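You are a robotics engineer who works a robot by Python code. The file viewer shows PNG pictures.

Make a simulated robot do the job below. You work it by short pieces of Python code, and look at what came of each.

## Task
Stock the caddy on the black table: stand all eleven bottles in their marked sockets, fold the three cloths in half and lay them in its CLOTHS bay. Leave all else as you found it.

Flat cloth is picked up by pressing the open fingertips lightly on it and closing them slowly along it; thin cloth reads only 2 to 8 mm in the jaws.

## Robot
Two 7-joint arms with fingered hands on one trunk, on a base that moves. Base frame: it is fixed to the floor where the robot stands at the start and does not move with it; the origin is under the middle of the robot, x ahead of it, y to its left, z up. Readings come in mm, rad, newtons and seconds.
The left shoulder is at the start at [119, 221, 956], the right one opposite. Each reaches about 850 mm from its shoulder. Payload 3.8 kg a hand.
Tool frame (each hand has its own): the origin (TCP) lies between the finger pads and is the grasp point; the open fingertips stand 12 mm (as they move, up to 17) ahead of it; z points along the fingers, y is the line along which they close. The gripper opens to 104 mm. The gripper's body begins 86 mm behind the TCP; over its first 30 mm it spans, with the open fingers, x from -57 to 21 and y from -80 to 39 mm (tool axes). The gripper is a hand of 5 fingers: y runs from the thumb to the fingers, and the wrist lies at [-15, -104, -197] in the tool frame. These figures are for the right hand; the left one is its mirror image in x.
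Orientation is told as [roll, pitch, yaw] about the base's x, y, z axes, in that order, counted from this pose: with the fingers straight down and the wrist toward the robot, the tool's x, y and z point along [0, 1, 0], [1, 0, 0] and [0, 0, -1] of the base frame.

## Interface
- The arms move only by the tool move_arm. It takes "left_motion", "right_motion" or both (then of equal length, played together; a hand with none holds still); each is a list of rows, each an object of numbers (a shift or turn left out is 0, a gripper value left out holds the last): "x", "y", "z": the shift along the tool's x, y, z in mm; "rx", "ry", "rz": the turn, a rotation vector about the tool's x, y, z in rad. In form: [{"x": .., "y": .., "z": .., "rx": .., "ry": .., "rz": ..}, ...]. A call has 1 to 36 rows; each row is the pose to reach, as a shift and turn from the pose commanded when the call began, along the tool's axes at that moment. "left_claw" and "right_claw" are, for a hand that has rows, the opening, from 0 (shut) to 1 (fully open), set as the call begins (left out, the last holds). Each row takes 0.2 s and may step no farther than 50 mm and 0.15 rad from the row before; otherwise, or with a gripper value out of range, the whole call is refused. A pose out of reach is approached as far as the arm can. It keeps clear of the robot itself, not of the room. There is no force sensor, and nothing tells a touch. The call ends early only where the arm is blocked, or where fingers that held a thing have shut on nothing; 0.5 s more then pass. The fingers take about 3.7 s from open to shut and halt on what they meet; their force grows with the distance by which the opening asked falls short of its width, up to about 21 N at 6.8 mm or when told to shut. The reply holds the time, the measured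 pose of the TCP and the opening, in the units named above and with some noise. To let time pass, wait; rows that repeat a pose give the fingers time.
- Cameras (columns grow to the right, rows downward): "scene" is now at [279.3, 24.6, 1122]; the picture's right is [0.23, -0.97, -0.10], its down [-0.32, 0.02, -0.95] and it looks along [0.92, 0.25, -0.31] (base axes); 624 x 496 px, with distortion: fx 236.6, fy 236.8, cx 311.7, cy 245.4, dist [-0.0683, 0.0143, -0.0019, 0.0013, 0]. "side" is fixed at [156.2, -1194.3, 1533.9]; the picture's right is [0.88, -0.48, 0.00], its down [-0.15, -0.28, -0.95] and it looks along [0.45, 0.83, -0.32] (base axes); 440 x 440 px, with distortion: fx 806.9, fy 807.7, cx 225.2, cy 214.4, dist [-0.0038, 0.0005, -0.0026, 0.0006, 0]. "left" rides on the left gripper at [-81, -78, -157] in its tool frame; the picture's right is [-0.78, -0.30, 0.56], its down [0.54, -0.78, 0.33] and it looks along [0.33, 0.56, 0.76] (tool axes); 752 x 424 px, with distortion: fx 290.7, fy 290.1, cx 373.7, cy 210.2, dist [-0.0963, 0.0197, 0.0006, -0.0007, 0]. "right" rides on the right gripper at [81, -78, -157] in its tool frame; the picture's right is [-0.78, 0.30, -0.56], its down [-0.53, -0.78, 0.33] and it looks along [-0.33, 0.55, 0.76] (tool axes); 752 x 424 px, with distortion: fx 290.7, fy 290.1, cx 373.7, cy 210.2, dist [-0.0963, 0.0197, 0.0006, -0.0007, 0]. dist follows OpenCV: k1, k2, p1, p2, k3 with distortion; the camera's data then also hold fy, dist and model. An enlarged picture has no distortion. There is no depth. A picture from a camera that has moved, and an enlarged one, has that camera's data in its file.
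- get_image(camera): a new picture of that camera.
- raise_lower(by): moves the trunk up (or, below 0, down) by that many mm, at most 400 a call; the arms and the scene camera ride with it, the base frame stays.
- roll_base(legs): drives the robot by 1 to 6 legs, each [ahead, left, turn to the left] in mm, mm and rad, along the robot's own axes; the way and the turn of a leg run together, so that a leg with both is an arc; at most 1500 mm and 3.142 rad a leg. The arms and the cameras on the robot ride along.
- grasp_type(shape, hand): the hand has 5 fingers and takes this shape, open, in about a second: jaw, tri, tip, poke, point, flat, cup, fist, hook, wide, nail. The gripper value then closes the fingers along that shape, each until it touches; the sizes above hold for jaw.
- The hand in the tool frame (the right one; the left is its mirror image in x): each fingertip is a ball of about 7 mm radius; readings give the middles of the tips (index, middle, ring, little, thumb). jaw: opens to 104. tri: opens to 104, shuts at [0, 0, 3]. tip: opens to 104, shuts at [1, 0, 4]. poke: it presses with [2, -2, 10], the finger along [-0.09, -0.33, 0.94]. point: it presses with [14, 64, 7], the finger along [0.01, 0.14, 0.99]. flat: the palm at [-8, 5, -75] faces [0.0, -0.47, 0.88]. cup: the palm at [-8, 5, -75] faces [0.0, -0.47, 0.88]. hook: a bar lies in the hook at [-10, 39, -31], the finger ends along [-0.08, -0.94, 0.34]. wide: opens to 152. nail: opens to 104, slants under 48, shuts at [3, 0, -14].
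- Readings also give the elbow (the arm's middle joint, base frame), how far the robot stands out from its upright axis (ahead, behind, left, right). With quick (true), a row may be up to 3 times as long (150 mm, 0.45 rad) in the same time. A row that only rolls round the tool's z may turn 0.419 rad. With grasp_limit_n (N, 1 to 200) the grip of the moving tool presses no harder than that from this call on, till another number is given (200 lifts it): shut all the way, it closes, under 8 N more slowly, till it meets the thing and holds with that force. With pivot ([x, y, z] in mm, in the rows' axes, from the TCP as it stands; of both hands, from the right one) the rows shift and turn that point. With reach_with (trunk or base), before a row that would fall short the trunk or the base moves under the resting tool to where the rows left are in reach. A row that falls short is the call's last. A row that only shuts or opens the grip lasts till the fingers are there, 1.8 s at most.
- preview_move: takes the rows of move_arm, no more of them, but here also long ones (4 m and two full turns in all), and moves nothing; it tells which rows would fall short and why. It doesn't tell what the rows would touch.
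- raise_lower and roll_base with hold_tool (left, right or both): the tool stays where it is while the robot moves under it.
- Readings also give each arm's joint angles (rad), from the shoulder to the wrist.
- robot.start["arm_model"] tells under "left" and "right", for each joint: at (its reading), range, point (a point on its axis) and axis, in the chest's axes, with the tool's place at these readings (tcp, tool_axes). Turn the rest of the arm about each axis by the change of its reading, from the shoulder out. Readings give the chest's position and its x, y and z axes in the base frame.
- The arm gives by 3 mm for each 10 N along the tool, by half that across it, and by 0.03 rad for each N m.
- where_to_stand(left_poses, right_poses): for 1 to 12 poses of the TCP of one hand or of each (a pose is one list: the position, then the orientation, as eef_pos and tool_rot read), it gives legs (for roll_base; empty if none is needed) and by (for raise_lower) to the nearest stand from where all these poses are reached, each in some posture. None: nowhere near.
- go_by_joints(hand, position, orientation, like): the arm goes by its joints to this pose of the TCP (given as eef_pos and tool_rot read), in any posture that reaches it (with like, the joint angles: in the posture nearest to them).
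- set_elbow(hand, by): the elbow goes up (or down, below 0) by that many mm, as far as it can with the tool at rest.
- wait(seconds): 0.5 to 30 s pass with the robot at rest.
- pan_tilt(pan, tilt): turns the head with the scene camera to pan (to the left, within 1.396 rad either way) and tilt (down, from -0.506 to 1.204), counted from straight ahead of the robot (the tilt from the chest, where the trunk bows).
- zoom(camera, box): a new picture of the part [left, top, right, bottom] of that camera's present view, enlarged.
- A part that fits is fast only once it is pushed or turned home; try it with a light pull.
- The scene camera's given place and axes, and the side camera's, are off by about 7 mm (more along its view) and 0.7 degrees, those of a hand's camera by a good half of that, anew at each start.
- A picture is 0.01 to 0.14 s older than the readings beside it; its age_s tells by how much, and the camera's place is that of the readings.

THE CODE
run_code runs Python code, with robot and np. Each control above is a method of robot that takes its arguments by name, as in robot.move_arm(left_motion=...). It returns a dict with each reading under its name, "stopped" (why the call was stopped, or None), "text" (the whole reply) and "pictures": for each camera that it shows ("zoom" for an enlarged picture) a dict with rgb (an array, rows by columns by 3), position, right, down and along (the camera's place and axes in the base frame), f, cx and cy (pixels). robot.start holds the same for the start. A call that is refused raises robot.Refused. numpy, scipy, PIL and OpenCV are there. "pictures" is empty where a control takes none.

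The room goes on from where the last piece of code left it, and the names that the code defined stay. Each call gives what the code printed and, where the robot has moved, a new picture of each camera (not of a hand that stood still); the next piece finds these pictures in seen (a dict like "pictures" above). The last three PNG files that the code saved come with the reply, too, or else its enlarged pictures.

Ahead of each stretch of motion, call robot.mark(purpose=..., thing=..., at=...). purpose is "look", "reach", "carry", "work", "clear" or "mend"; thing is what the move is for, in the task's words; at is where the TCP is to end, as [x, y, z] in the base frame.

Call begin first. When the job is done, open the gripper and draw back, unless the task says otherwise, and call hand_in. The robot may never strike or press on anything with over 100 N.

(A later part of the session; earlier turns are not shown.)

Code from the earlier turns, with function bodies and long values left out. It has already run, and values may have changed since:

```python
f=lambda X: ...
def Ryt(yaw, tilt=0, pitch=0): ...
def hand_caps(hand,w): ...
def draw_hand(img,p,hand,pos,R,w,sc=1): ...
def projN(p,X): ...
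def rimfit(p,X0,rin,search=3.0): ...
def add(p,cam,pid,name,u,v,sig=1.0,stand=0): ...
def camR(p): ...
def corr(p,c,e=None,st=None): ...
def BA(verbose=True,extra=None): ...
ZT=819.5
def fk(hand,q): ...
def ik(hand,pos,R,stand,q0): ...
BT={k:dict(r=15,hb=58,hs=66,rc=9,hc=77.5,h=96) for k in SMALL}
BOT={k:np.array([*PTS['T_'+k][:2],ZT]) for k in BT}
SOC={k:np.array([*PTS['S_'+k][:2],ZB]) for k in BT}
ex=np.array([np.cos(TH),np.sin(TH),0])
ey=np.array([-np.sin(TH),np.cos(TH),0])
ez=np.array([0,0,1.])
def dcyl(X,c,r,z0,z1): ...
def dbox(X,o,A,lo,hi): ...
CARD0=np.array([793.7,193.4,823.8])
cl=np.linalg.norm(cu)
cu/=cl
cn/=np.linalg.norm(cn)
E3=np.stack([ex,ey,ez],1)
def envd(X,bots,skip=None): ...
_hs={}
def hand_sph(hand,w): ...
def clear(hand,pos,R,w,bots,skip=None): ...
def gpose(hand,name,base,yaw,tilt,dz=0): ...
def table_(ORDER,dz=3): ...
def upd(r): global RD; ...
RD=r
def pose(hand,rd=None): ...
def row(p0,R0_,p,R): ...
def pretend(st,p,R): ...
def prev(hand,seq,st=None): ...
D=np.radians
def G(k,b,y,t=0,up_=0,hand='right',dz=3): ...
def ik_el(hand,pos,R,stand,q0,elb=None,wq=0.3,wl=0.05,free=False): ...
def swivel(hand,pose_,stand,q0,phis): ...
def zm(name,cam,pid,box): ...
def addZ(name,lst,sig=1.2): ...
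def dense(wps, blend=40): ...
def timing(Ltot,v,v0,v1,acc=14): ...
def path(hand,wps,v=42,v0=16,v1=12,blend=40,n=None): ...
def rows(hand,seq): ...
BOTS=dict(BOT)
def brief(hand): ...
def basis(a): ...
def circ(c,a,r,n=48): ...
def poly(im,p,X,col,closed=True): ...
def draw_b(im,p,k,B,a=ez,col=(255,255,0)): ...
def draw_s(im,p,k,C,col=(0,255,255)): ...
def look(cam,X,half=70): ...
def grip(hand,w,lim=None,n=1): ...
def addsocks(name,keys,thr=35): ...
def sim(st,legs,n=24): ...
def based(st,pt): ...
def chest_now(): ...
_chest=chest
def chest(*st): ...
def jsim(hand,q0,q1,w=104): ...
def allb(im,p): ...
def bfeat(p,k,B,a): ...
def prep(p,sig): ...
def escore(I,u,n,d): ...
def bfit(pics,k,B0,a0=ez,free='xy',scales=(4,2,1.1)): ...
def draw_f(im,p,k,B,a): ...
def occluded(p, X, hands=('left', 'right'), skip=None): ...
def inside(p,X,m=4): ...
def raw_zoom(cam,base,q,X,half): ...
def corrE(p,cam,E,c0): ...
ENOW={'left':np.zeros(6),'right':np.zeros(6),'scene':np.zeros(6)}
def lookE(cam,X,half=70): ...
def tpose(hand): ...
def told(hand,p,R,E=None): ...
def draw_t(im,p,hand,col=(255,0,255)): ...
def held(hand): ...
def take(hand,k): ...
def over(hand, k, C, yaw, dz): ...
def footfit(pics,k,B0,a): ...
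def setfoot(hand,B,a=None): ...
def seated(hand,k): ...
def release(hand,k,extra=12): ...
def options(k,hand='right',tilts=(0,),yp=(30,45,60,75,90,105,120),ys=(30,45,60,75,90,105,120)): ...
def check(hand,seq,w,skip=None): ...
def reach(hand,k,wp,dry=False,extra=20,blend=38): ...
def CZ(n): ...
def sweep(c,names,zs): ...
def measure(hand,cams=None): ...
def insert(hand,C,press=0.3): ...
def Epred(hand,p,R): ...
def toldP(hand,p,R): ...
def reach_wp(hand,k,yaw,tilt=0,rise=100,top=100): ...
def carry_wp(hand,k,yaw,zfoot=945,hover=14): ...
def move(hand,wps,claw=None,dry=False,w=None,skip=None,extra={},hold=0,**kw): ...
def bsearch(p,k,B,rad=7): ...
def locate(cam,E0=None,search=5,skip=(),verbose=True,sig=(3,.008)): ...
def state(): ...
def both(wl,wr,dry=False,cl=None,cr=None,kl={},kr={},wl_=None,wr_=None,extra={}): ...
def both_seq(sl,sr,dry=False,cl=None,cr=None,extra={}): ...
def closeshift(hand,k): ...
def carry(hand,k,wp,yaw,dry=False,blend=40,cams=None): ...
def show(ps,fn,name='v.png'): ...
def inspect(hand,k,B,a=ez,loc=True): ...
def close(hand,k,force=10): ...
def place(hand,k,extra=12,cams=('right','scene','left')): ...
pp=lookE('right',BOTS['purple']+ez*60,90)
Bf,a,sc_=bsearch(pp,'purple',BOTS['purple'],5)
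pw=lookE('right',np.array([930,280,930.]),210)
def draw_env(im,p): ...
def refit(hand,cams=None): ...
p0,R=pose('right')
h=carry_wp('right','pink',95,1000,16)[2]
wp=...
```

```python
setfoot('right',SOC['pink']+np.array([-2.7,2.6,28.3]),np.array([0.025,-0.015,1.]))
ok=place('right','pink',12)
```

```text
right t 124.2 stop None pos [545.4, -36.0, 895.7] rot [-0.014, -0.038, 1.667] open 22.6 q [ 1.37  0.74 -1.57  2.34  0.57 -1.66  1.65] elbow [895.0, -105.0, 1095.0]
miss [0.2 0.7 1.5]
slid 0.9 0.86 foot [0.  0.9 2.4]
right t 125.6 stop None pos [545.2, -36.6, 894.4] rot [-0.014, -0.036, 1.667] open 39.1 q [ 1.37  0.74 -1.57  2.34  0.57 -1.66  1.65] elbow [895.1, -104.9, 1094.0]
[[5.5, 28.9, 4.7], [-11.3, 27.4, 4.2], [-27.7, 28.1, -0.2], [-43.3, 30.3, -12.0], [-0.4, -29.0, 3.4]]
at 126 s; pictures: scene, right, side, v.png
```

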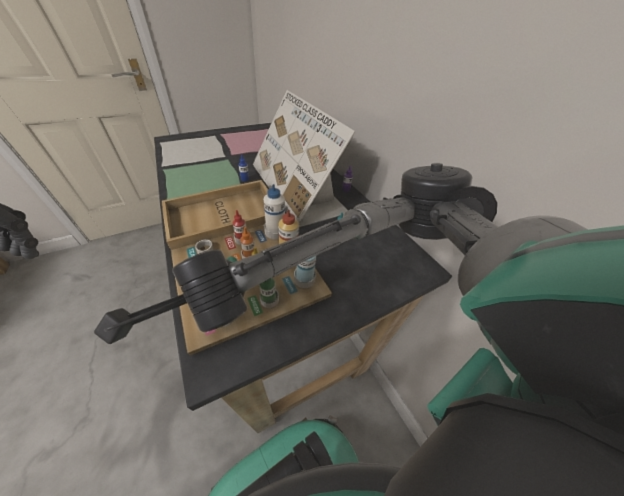

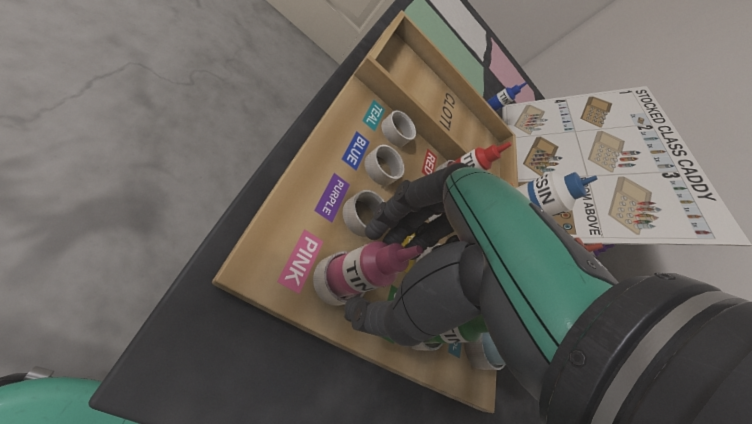

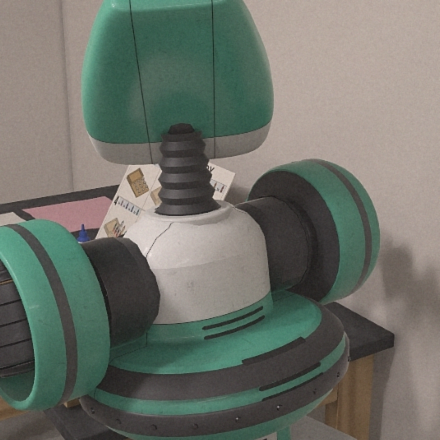

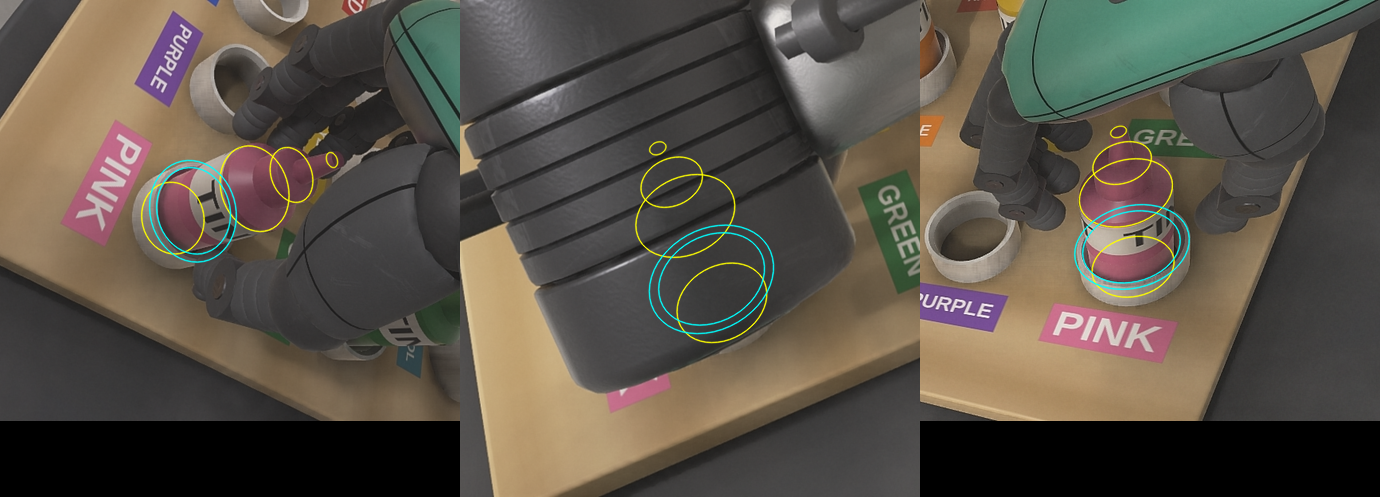

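```python
def closeshift(hand,k):
    p0,R=tpose(hand); B=BOTS[k]; gp=R.T@(B+ez*(BT[k]['hb']-9)-p0); want=np.array([-2.3,1.5,3.5]) if hand=='right' else np.array([2.5,0,3.5])
    d=R@(gp-want); d[2]=d[2] if d[2]<-1.5 or d[2]>4 else 0; return d
options('teal',yp=(75,90,100,110),ys=(60,75,90,105,120))
g=toldP('right',*G('teal',BOT,88,0)); g=(g[0]-g[1][:,1]*1.2,g[1]); p0,R=pose('right')
wp=[(p0+ez*110,R),(np.array([735,5,1030.]),Ryt(D(90))),(g[0]+np.array([0,-12,110]),g[1]),(g[0]+ez*55,g[1]),g]
ok=reach('right','teal',wp,dry=True,blend=[45,45,40,16])
```

```text
pick  0 75:38car 90:37car 100:38car 110:36car
place 0 60:12cad 75:12cad 90:12cad 105:12cad 120:12cad
hand 6pin 13pin 25pin 51pin 74pin 72gre 59alc 53alc 48har 50har 70har 54car 38car 16tea 6tea 5tea | every row is in reach
at 126 s; pictures: scene, side
```

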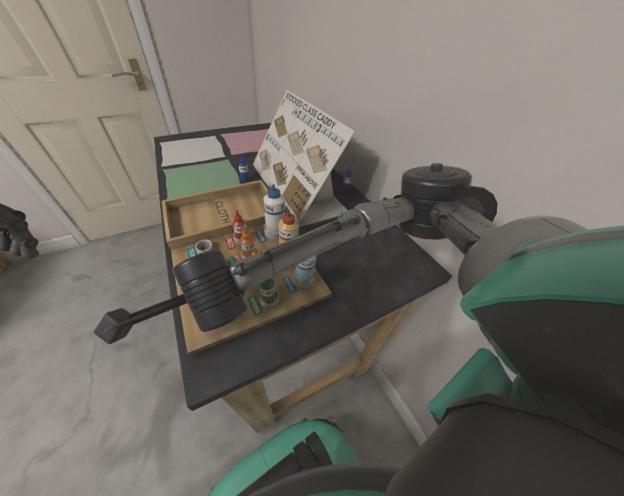

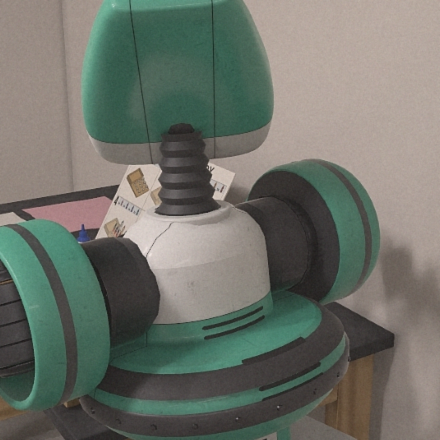

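```python
pa,pb=reach('right','teal',wp,blend=[45,45,40,16],extra=19)
if np.linalg.norm(closeshift('right','teal'))<4.5:
    close('right','teal'); pics=refit('right')
    p0,R=pose('right'); h=carry_wp('right','teal',92,1000,16)[2]
    wp=[(p0+np.array([0,-15,110]),R),toldP('right',*over('right','teal',np.array([790,95,1008.]),90,0)),toldP('right',*over('right','teal',np.array([670,130,1005.]),91,0)),(h[0]+ez*105,h[1]),h]
    ok=carry('right','teal',wp,92,dry=True,blend=45)
```

```text
right t 129.3 stop None pos [877.8, 110.0, 876.6] rot [0.013, -0.01, 1.545] open 45.3 q [ 1.18  1.56 -1.34  1.96  0.96 -0.81  0.88] elbow [1045.0, -275.9, 1160.0]
miss [-0.1  1.   0.5]
right E [ 7.8 -2.4 -3.8] [-0.008 -0.013 -0.008] sd [1.4 1.2 2.5] teal:0.0 [('purple', np.float64(0.5))]
grip point in tool frame [-2.2  0.1  4.3]
right t 130.4 stop None pos [877.7, 110.2, 877.3] rot [0.011, -0.01, 1.545] open 24.8 q [ 1.18  1.56 -1.34  1.97  0.96 -0.81  0.88] elbow [1045.0, -276.0, 1161.0]
[ 0.1 -1.4 -0. ] [[5.8, 19.8, 3.5], [-11.0, 19.7, 4.3], [-27.8, 15.7, 0.4], [-42.7, 16.7, -11.8], [-1.0, -18.7, 3.5]]
refit [-1.9  0.   2.7] [0.045 0.062 0.997] 1.21
hand 37car 40car 46car 52car 60car 75car 80har 71har 69har 72res 76res 92res 99red 93red 75red 54red 48red 46red
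load 84car 83car 83car 85car 83har 65har 45har 32har 31har 42har 61res 61red 62red 70red 64cad 35cad 20cad 8cad | every row is in reach
at 130 s; pictures: scene, right, side, v.png
```

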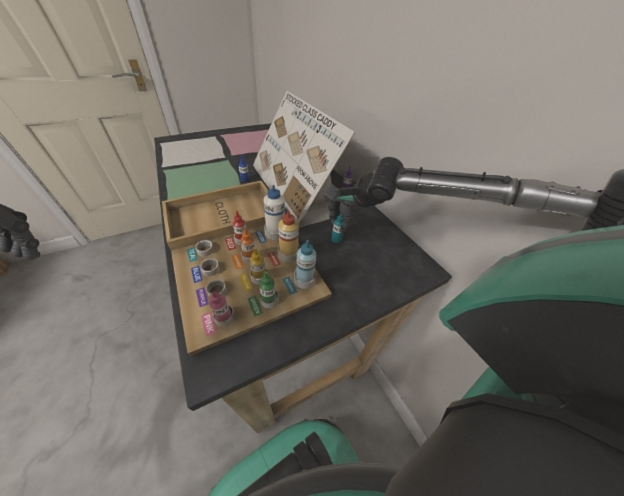

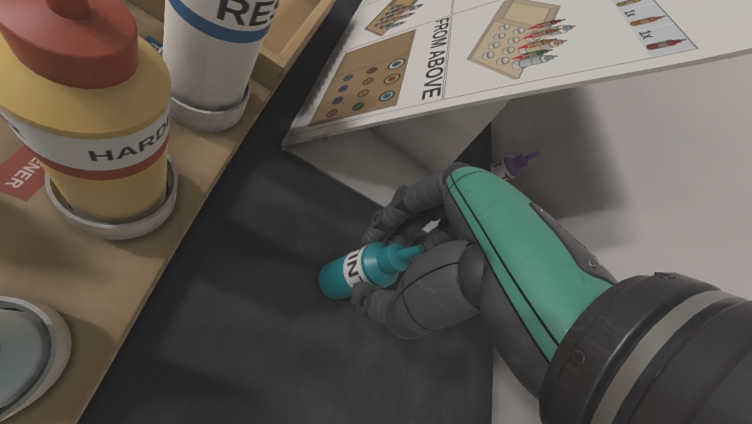

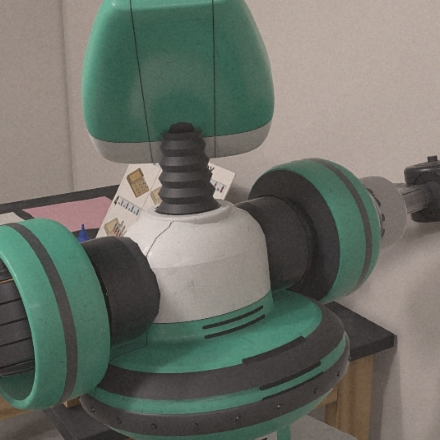

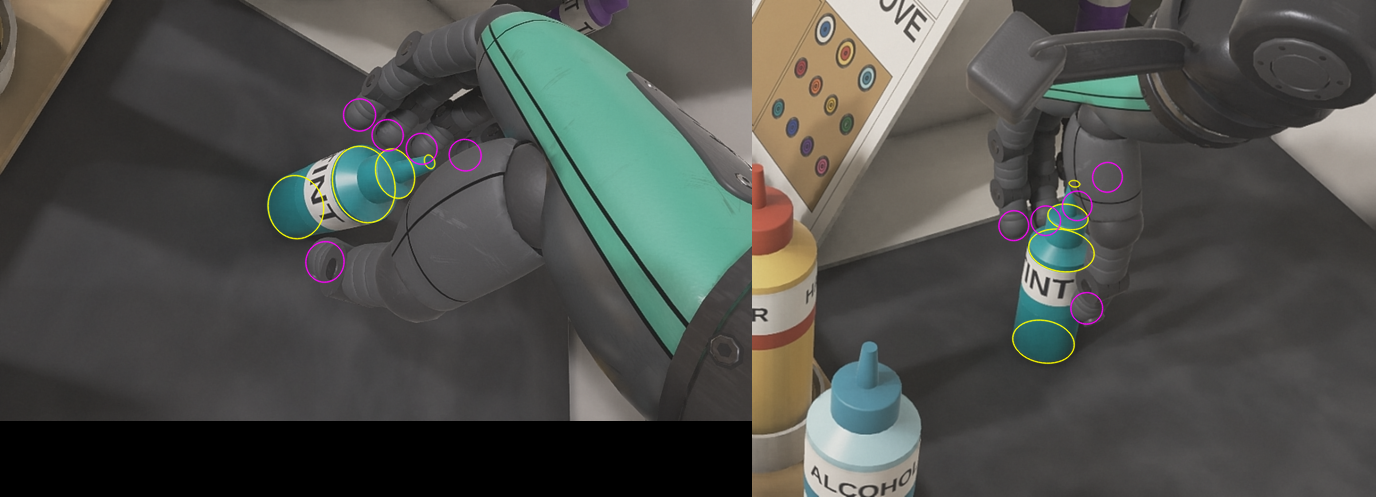

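```python
pics=carry('right','teal',wp,92,blend=45)
```

```text
right t 134.5 stop None pos [528.5, 168.8, 924.4] rot [-0.033, -0.073, 1.616] open 22.3 q [ 1.44  0.55 -1.43  1.64  0.68 -1.38  1.25] elbow [843.9, -81.0, 1110.1]
miss [-0.1 -0.5 -0.7]
right E [ 6.7  2.  -3.2] [-0.006 -0.016 -0.012] sd [1.  0.3 2.2] Sblue:0.0 blue:0.0 []
pred [ 0.3  0.9 32.6] [-0.004 -0.     1.   ] | full [ 2.   1.8 30.4] [-0.015 -0.01   1.   ] 0.95 | foot [ 1.9  1.5 30.5] 1.1
in hand [-1.9  0.2 53.5]
at 134 s; pictures: scene, right, side, v.png
```

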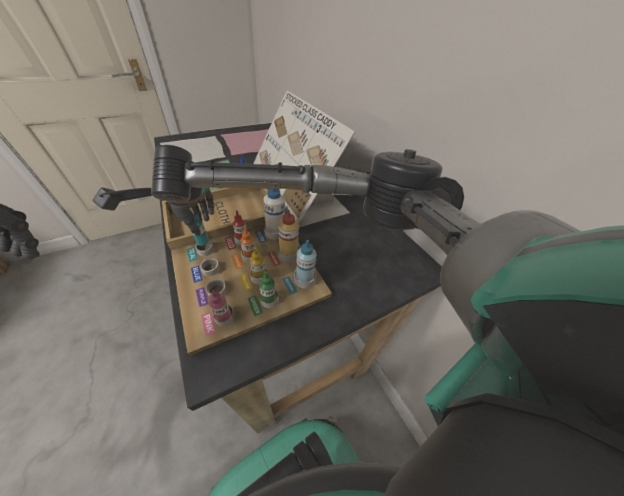

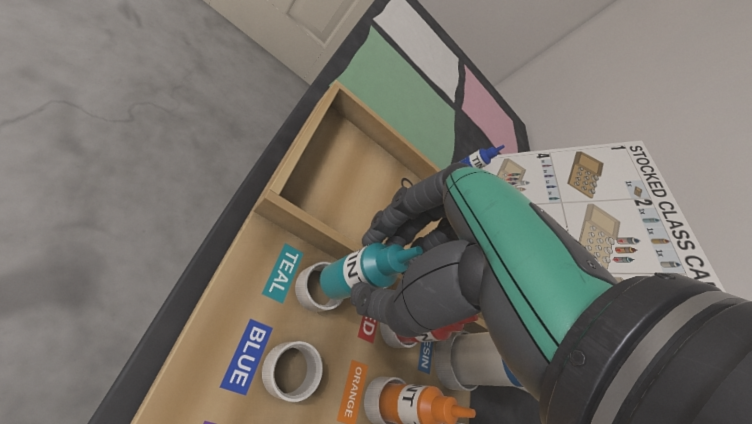

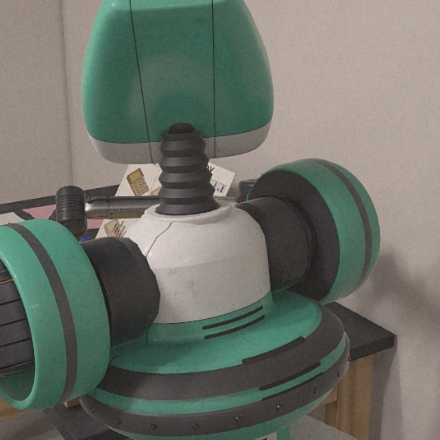

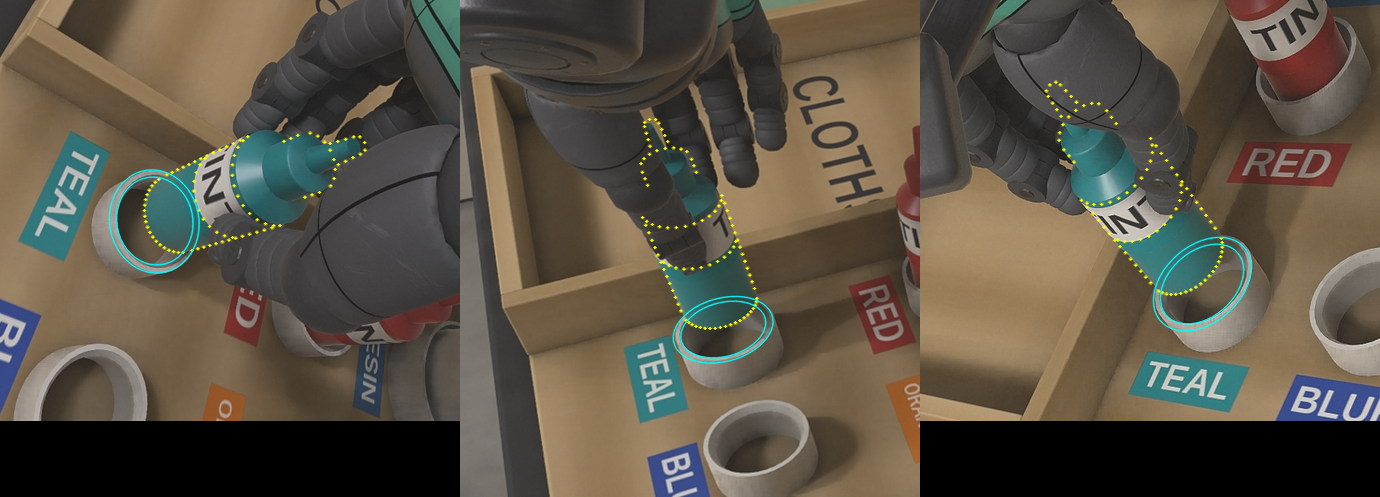

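```python
setfoot('right',SOC['teal']+np.array([1.9,1.6,30.5]),np.array([-0.01,-0.006,1.]))
ok=place('right','teal',11)
p0,R=tpose('right'); X=p0+R@np.array([30,-70,-140.])
pa=lookE('scene',X,130); pb=lookE('left',X,140)
def dh(im,p): draw_hand(im,p,'right',p0,R,RD['right_opening'])
show([pa,pb],dh,'w.png'); show([pa,pb],lambda a,b:0,'x.png'); CAMV=(pa,pb,p0,R)
```

```text
right t 136.0 stop None pos [527.4, 167.6, 894.9] rot [-0.019, -0.07, 1.615] open 23.9 q [ 1.39  0.55 -1.44  1.62  0.63 -1.33  1.28] elbow [844.1, -83.9, 1095.9]
miss [0.3 0.1 0.9]
slid 0.6 0.92 foot [0.1 0.2 1.6]
right t 137.3 stop None pos [527.5, 167.9, 893.7] rot [-0.021, -0.068, 1.614] open 39.4 q [ 1.39  0.55 -1.44  1.62  0.63 -1.33  1.28] elbow [844.1, -83.9, 1095.9]
[[5.6, 27.3, 4.0], [-11.1, 27.4, 4.2], [-28.2, 27.8, 0.2], [-42.0, 29.4, -12.2], [0.5, -27.9, 2.4]]
at 137 s; pictures: scene, right, side, v.png, w.png, x.png
```

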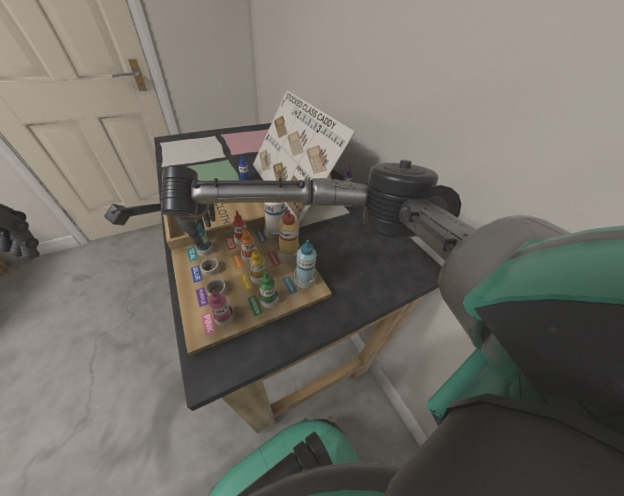

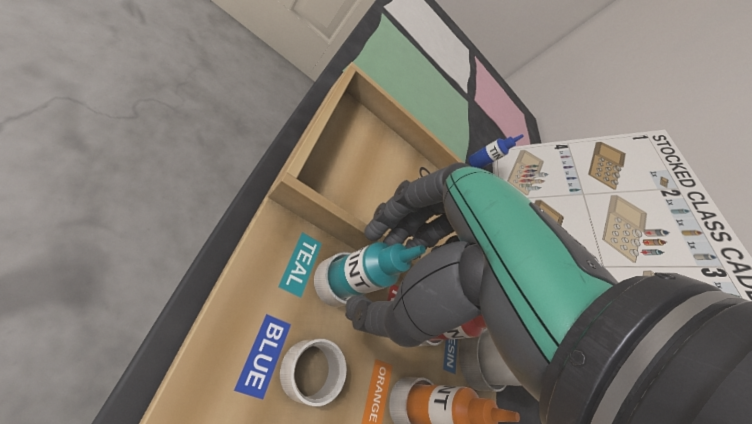

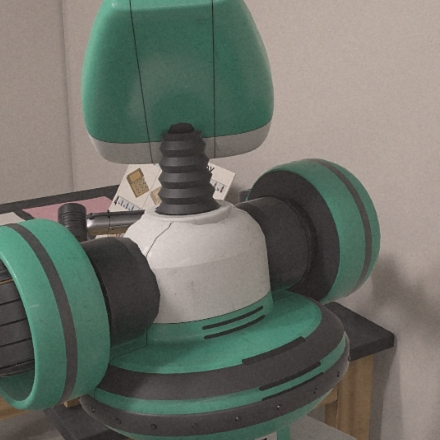

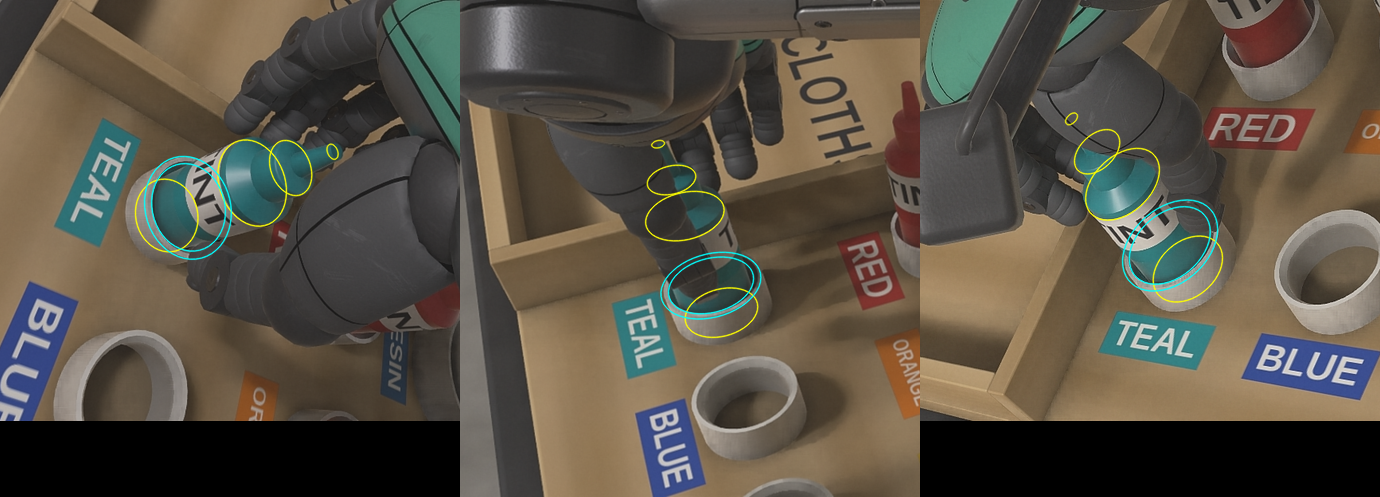

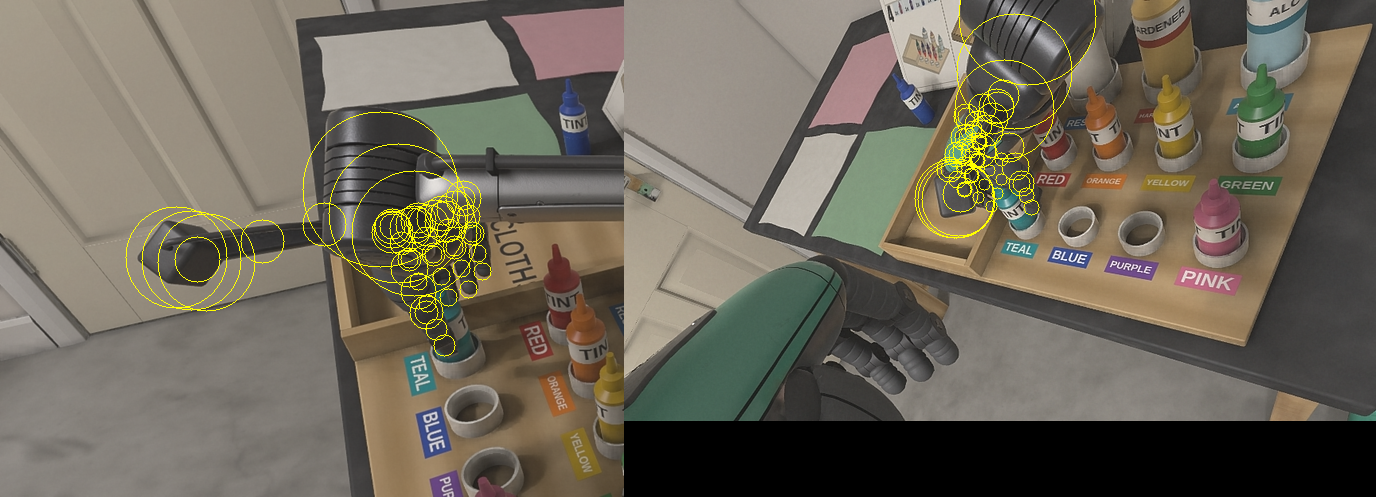

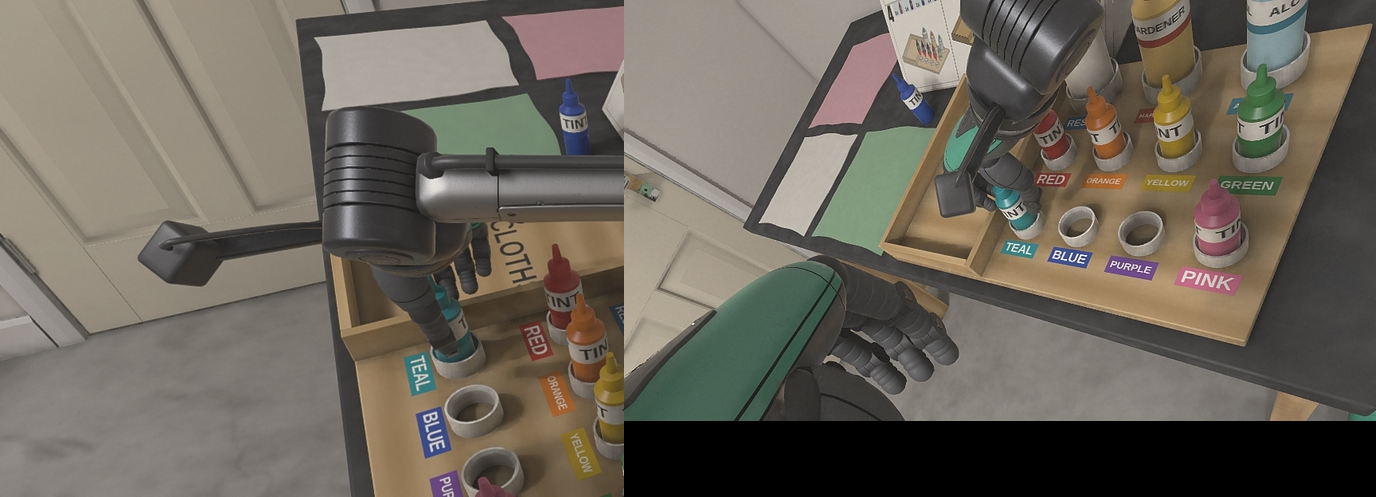

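```python
_hc=hand_caps
def hand_caps(hand,w):
    C=_hc(hand,w); m=np.array([1,1,1.]) if hand=='right' else np.array([-1,1,1.])
    C[-2]=(np.array([83,-82,-162.])*m,np.array([86,-86,-168.])*m,22)
    C.append((np.array([-15,-104,-197.])*m,np.array([-15,-104,-196.])*m,47)); return C
_hs.clear()
def clr(p,R,w,skipb=None):
    Pp,r_=hand_sph('right',w); X=Pp@R.T+p; return {k:round(float((v-r_).min())) for k,v in envd(X,{'purple':BOTS['purple']}).items() if k!='caddy'}
for y in (108,113,118,123):
    for t in (-14,-20,-26):
        print(y,t,[ (lambda d:(d['wall'],d['card'],d['prop']))(clr(*G('purple',BOT,y,t,u),46)) for u in (0,30,62)])
```

```text
108 -14 [(11, 10, 40), (11, -5, 45), (11, -21, 46)]
108 -20 [(18, 5, 36), (18, -10, 38), (18, -23, 39)]
108 -26 [(21, 2, 27), (21, -13, 32), (21, -24, 32)]
113 -14 [(1, 19, 37), (1, 4, 42), (1, -11, 44)]
113 -20 [(20, 15, 33), (20, 1, 36), (20, -12, 37)]
113 -26 [(24, 14, 30), (24, 1, 30), (24, -11, 30)]
118 -14 [(-9, 30, 34), (-9, 15, 40), (-9, 1, 42)]
118 -20 [(10, 27, 30), (10, 14, 34), (10, 1, 35)]
118 -26 [(27, 27, 27), (27, 15, 28), (27, 2, 28)]
123 -14 [(-18, 41, 31), (-18, 27, 38), (-18, 15, 40)]
123 -20 [(0, 40, 28), (0, 27, 32), (0, 14, 33)]
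123 -26 [(17, 41, 25), (17, 29, 26), (17, 16, 27)]
at 137 s; pictures: none, as the robot has not moved
```

```python
print(chest_now()[0],_chest(553,-439,1.746,180)[0])
qn=np.array(RD['right_joint angles']); q2=np.array([1.5,1.2,-1.5,1.0,1.3,-0.9,-0.6])
gp=G('purple',BOT,122,-26)
print('wrist',gp[0]+gp[1]@np.array([-15,-104,-197]))
for tr in (180,120,80,50,20):
    st=(553,-439,1.746,tr); print(tr,f(_chest(*st)[0])); swivel('right',gp,st,q2,[50,80,110])
```

```text
[ 552.2 -434.2 1173.5] [ 552.166 -434.288 1172.857]
wrist [1033.223  199.652 1054.188]
180 [ 552. -434. 1173.]
    50 [ 1.46  0.72 -1.56  0.19  2.11 -0.68 -1.31] 4.7 [ 889.  -97. 1114.] d 629
    80 [ 1.48  0.71 -1.68  0.19  2.23 -0.67 -1.32] 4.7 [ 889.  -97. 1114.] d 629
    110 [ 1.49  0.71 -1.81  0.19  2.35 -0.66 -1.33] 4.7 [ 889.  -97. 1114.] d 629
120 [ 547. -408. 1108.]
    50 [ 1.25  0.9  -0.51  0.74  1.09 -0.97 -0.97] 0.0 [ 943. -116. 1024.] d 599
    80 [ 1.51  1.03 -1.2   0.74  1.53 -0.8  -0.91] 0.0 [ 961. -122. 1063.] d 599
    110 [ 1.89  1.02 -2.01  0.74  2.07 -0.63 -0.97] 0.0 [ 959. -117. 1107.] d 599
80 [ 544. -390. 1064.]
    50 [ 1.29  0.98 -0.46  0.9   1.07 -1.08 -0.89] 0.0 [ 958. -114.  984.] d 584
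    80 [ 1.65  1.13 -1.23  0.9   1.51 -0.88 -0.82] 0.0 [ 979. -125. 1034.] d 584
    110 [ 2.2   1.1  -2.19  0.9   2.03 -0.67 -0.88] 0.0 [ 975. -123. 1090.] d 584
50 [ 542. -378. 1030.]
    50 [ 1.36  1.03 -0.45  0.98  1.08 -1.16 -0.86] 0.0 [ 966. -108.  958.] d 576
    80 [ 1.8   1.19 -1.3   0.98  1.51 -0.94 -0.79] 0.0 [ 987. -124. 1013.] d 576
    110 [ 2.43  1.13 -2.34  0.98  2.02 -0.72 -0.85] 0.0 [ 980. -125. 1074.] d 576
20 [ 540. -365.  995.]
    50 [ 1.47  1.07 -0.47  1.02  1.1  -1.23 -0.83] 0.0 [ 971. -101.  935.] d 570
    80 [ 1.99  1.23 -1.4   1.02  1.53 -1.   -0.76] 0.0 [ 991. -121.  993.] d 570
    110 [ 2.66  1.13 -2.48  1.02  2.04 -0.77 -0.83] 0.0 [ 982. -126. 1057.] d 570
at 137 s; pictures: none, as the robot has not moved
```

```python
gp=toldP('right',*G('purple',BOT,122,-26)); print(Epred('right',*gp))
A=(gp[0]+ex*(-2)+ey*(-215)+ez*135,gp[1]); p0,R=pose('right')
wp=[(p0+ez*150,R),(np.array([720,85,1055.]),Ryt(D(103),D(-10))),(np.array([900,70,1040.]),Ryt(D(114),D(-20))),A]
ok=move('right',wp,dry=True,blend=50,w=46); print(A[0])
```

```text
[ 7.218 -2.802 -3.914 -0.009 -0.014 -0.007]
hand 5tea 11tea 24tea 56tea 84tea 99tea 89res 73res 68har 65har 65har 78har 84car 66car 54car 52car 54wal 33wal 22wal | every row is in reach
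[1044.227  114.622 1009.478]
at 137 s; pictures: scene, side
```

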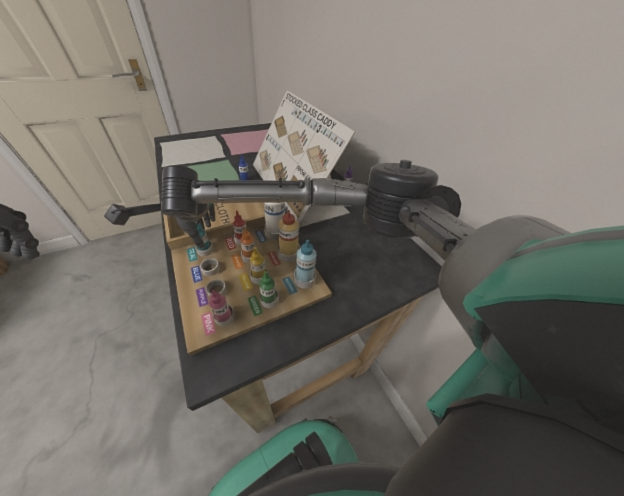

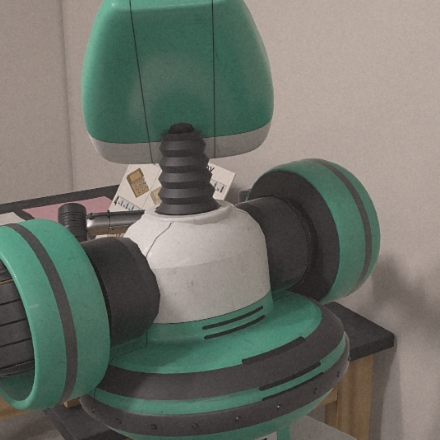

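```python
A=(A[0]-ex*18,A[1]); wp[-1]=A
robot.mark(purpose='reach',thing='purple bottle',at=gp[0].tolist())
move('right',wp,claw=46/104,blend=50)
upd(robot.raise_lower(by=-75)); brief('right'); brief('left'); print(RD['chest position'])
locate('scene',sig=(1.5,.003)); locate('left')
pp=lookE('right',BOTS['purple']+ez*50,100); ps_=lookE('scene',(pose('right')[0]+BOTS['purple'])/2+ez*60,200)
show([pp,ps_],lambda im,p:(draw_b(im,p,'purple',BOTS['purple']),draw_t(im,p,'right')))
```

```text
right t 141.7 stop None pos [1026.5, 114.8, 1009.5] rot [-0.447, -0.018, 2.14] open 44.6 q [ 1.45  1.81 -1.31  1.81  1.51 -0.81 -0.48] elbow [1055.9, -342.0, 1185.0]
miss [0.2 1.3 0. ]
right t 143.1 stop None pos [1026.1, 113.8, 935.8] rot [-0.445, -0.017, 2.138] open 44.6 q [ 1.09  1.98 -0.99  1.88  1.69 -0.65 -0.52] elbow [1043.0, -340.8, 1158.9]
left t 143.1 stop None pos [336.0, -10.9, 987.2] rot [-0.001, 0.006, 0.962] open 40.3 q [ 1.17  0.92 -0.55  2.18  1.37 -1.56  0.23] elbow [74.0, -280.0, 997.9]
[547.4, -407.6, 1094.9]
scene E [ 0.3  0.4 -0.3] [-0.     0.002 -0.002] sd [0.3 1.1 1.1] Spurple:0.3 Sblue:0.3 []
left E [-0.9  0.8 -0.2] [ 0.001  0.005 -0.   ] sd [1.6 1.4 2.1] Spurple:0.0 Sblue:0.0 []
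at 143 s; pictures: scene, right, left, side, v.png
```

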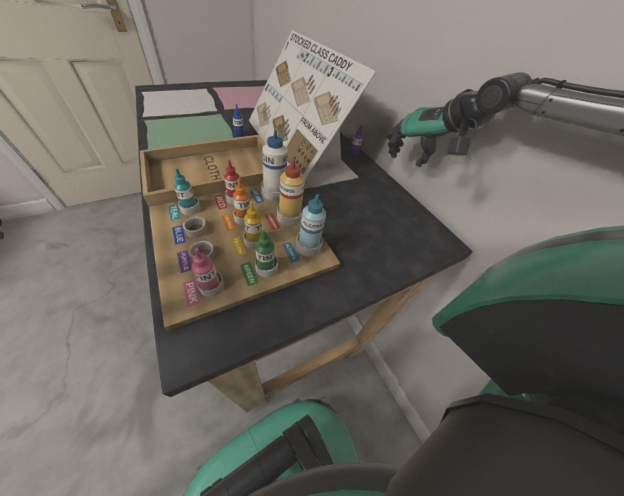

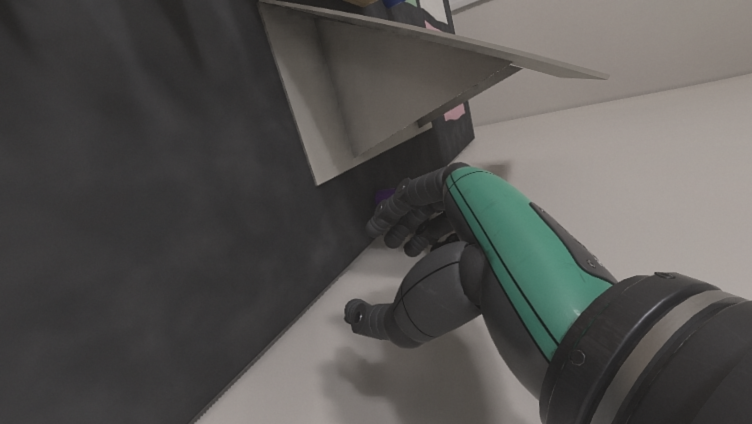

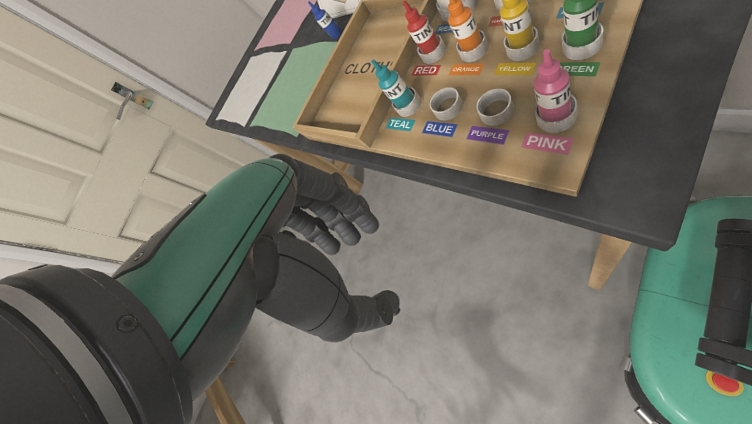

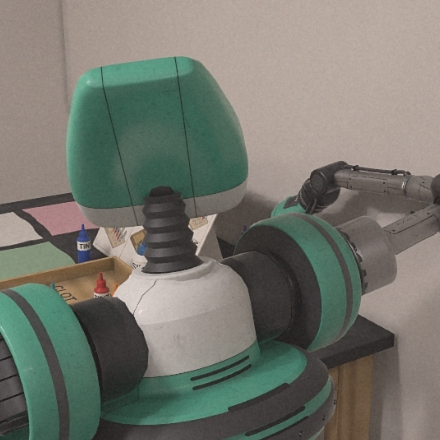

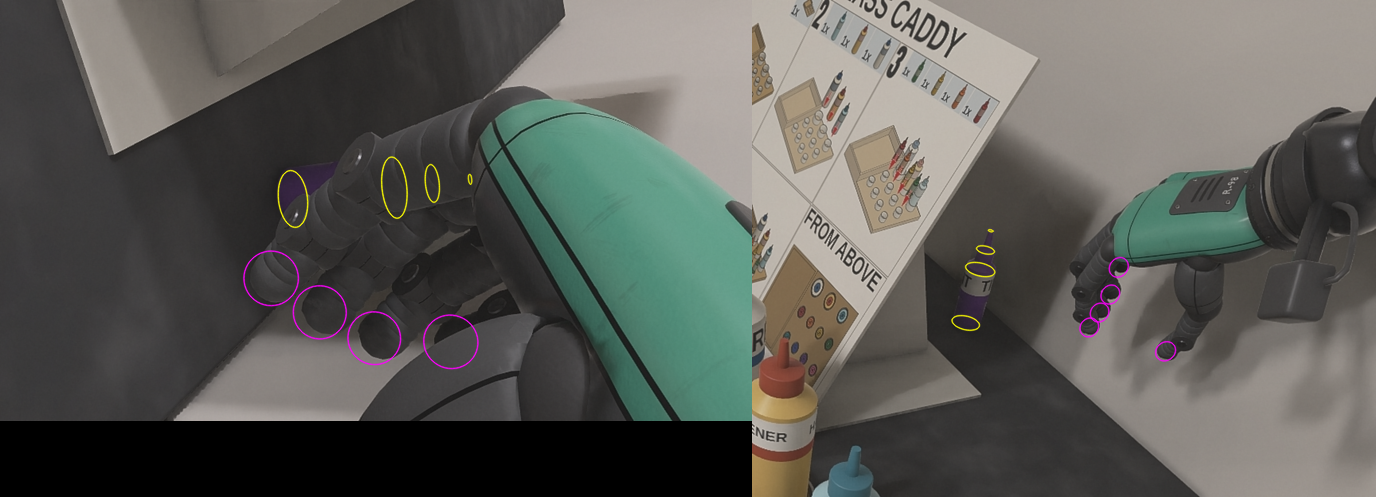

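```python
Eg=np.array([8.5,-5.5,-5.5,-0.011,-0.015,-0.004]); ENOW['right']=Eg.copy()
gp=told('right',*G('purple',BOT,123,-26),Eg); hv=(gp[0]+ez*61,gp[1])
wp=[(hv[0]-ey*110+ex*1,gp[1]),hv]
if move('right',wp,dry=True,blend=40,v=30,v1=10):
    move('right',wp,blend=40,v=30,v1=10); ENOW['right']=Eg.copy()
    pa,pb=inspect('right','purple',BOTS['purple'],loc=False)
    p0,R=tpose('right'); pc=lookE('scene',p0+np.array([-40,-80,80]),170); show([pc],lambda im,p:draw_t(im,p,'right'),'w.png')
```

```text
hand 34wal 28wal 22wal 18wal 16wal 16wal 10pur 11pur 16car | every row is in reach
right t 145.4 stop None pos [1032.0, 333.1, 935.2] rot [-0.447, -0.012, 2.154] open 44.6 q [ 1.49  0.94 -0.72  0.72  1.19 -1.07 -0.95] elbow [945.8, -107.0, 1053.9]
miss [ 0.5  1.2 -1.8]
grip point in tool frame [24.4 -0.4 56.2]
at 145 s; pictures: scene, right, side, v.png, w.png
```

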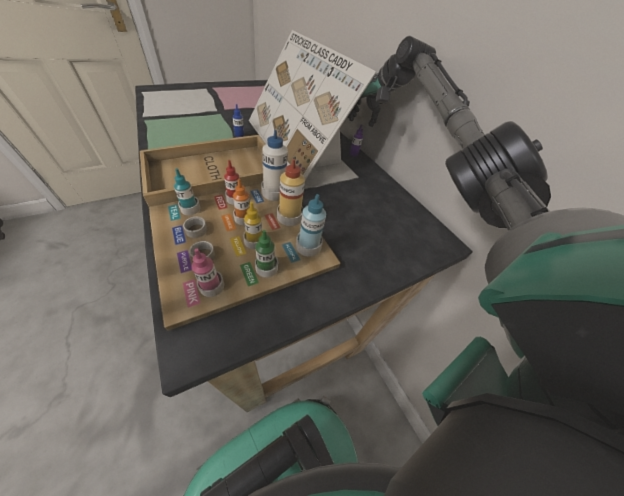

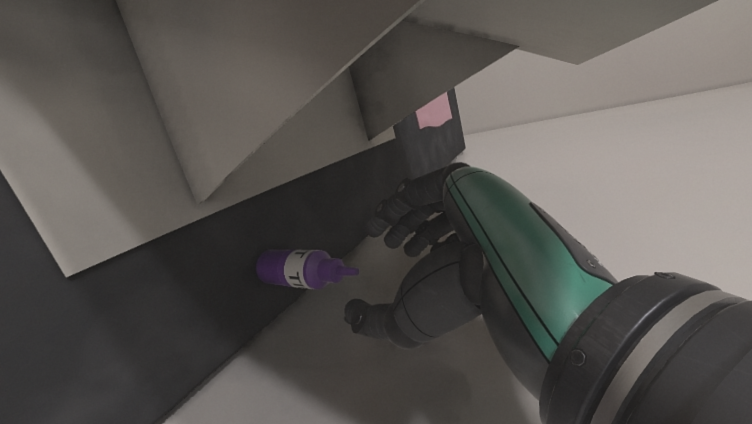

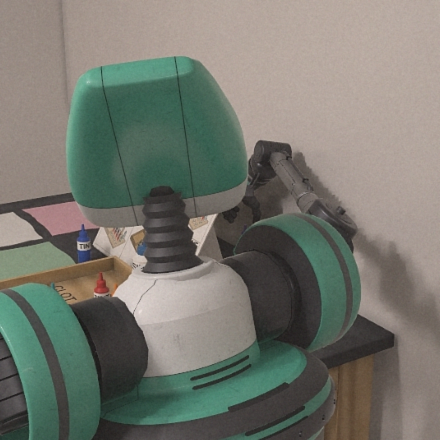

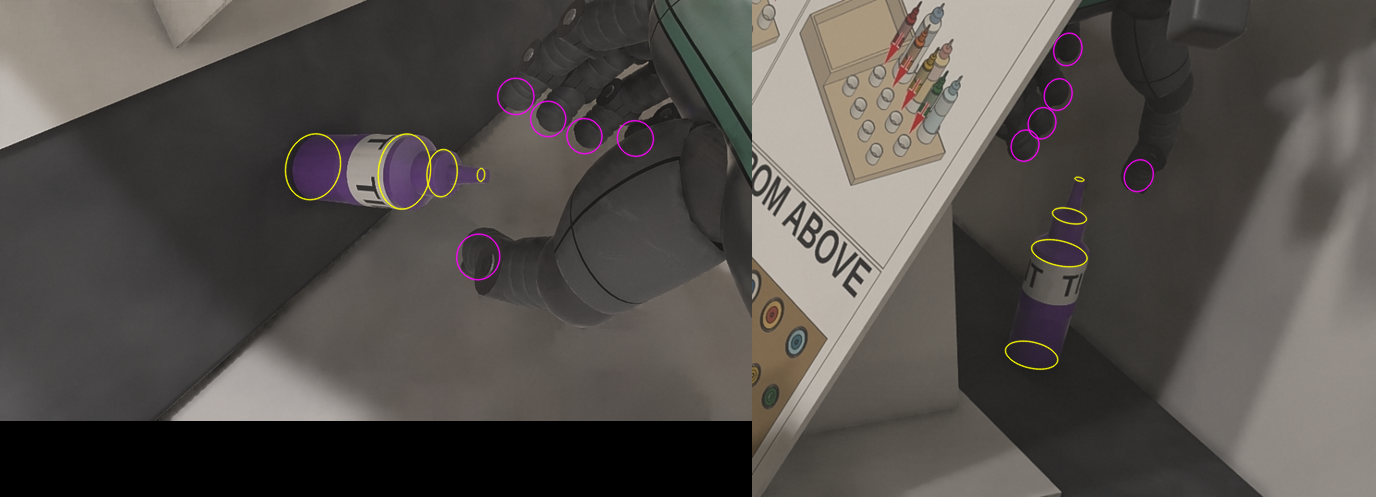

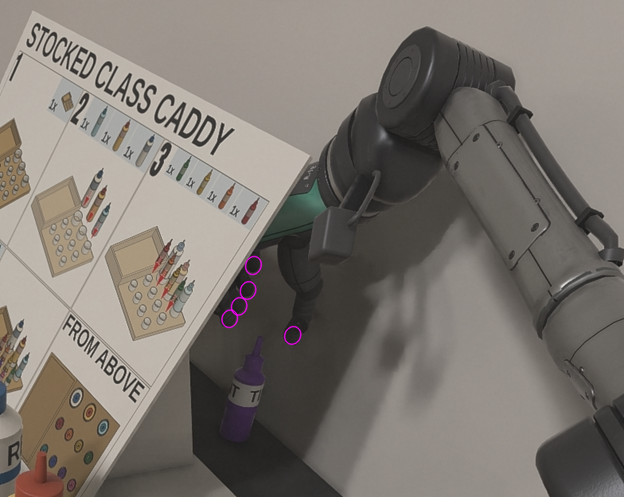

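```python
Bf,a,sc_=bfit([pa,pb],'purple',BOTS['purple'],free='xyz'); print(Bf-BOTS['purple'],sc_)
Bh,a,sc_=bfit([pa],'purple',BOTS['purple'],free='xy'); print(Bh-BOTS['purple'],sc_)
d=0.5*(Bf+Bh)-BOTS['purple']; ENOW['right'][:3]-=d; Eg=ENOW['right'].copy(); print(Eg)
gp=told('right',*G('purple',BOT,123,-26),Eg); gp=(gp[0]-gp[1][:,1]*1.0,gp[1])
wp=[(gp[0]+ez*40,gp[1]),gp]
if np.linalg.norm(d)<5 and move('right',wp,dry=True,blend=10,v=22,v0=12,v1=8):
    move('right',wp,blend=10,v=22,v0=12,v1=8); ENOW['right']=Eg.copy()
    pa,pb=inspect('right','purple',BOTS['purple'],loc=False)
```

```text
[1.975 2.853 0.35 ] 0.93
[2.064 3.313 0.   ] 1.24
[ 6.48  -8.583 -5.675 -0.011 -0.015 -0.004]
hand 17wal 10pur 6pur 6pur | every row is in reach
right t 146.7 stop None pos [1034.0, 333.6, 876.8] rot [-0.447, -0.021, 2.147] open 44.6 q [ 1.36  0.94 -0.69  0.72  1.23 -0.95 -0.97] elbow [947.0, -112.9, 1028.9]
miss [-0.  -0.6  0.6]
grip point in tool frame [-2.5  1.5  4.2]
at 147 s; pictures: scene, right, side, v.png
```

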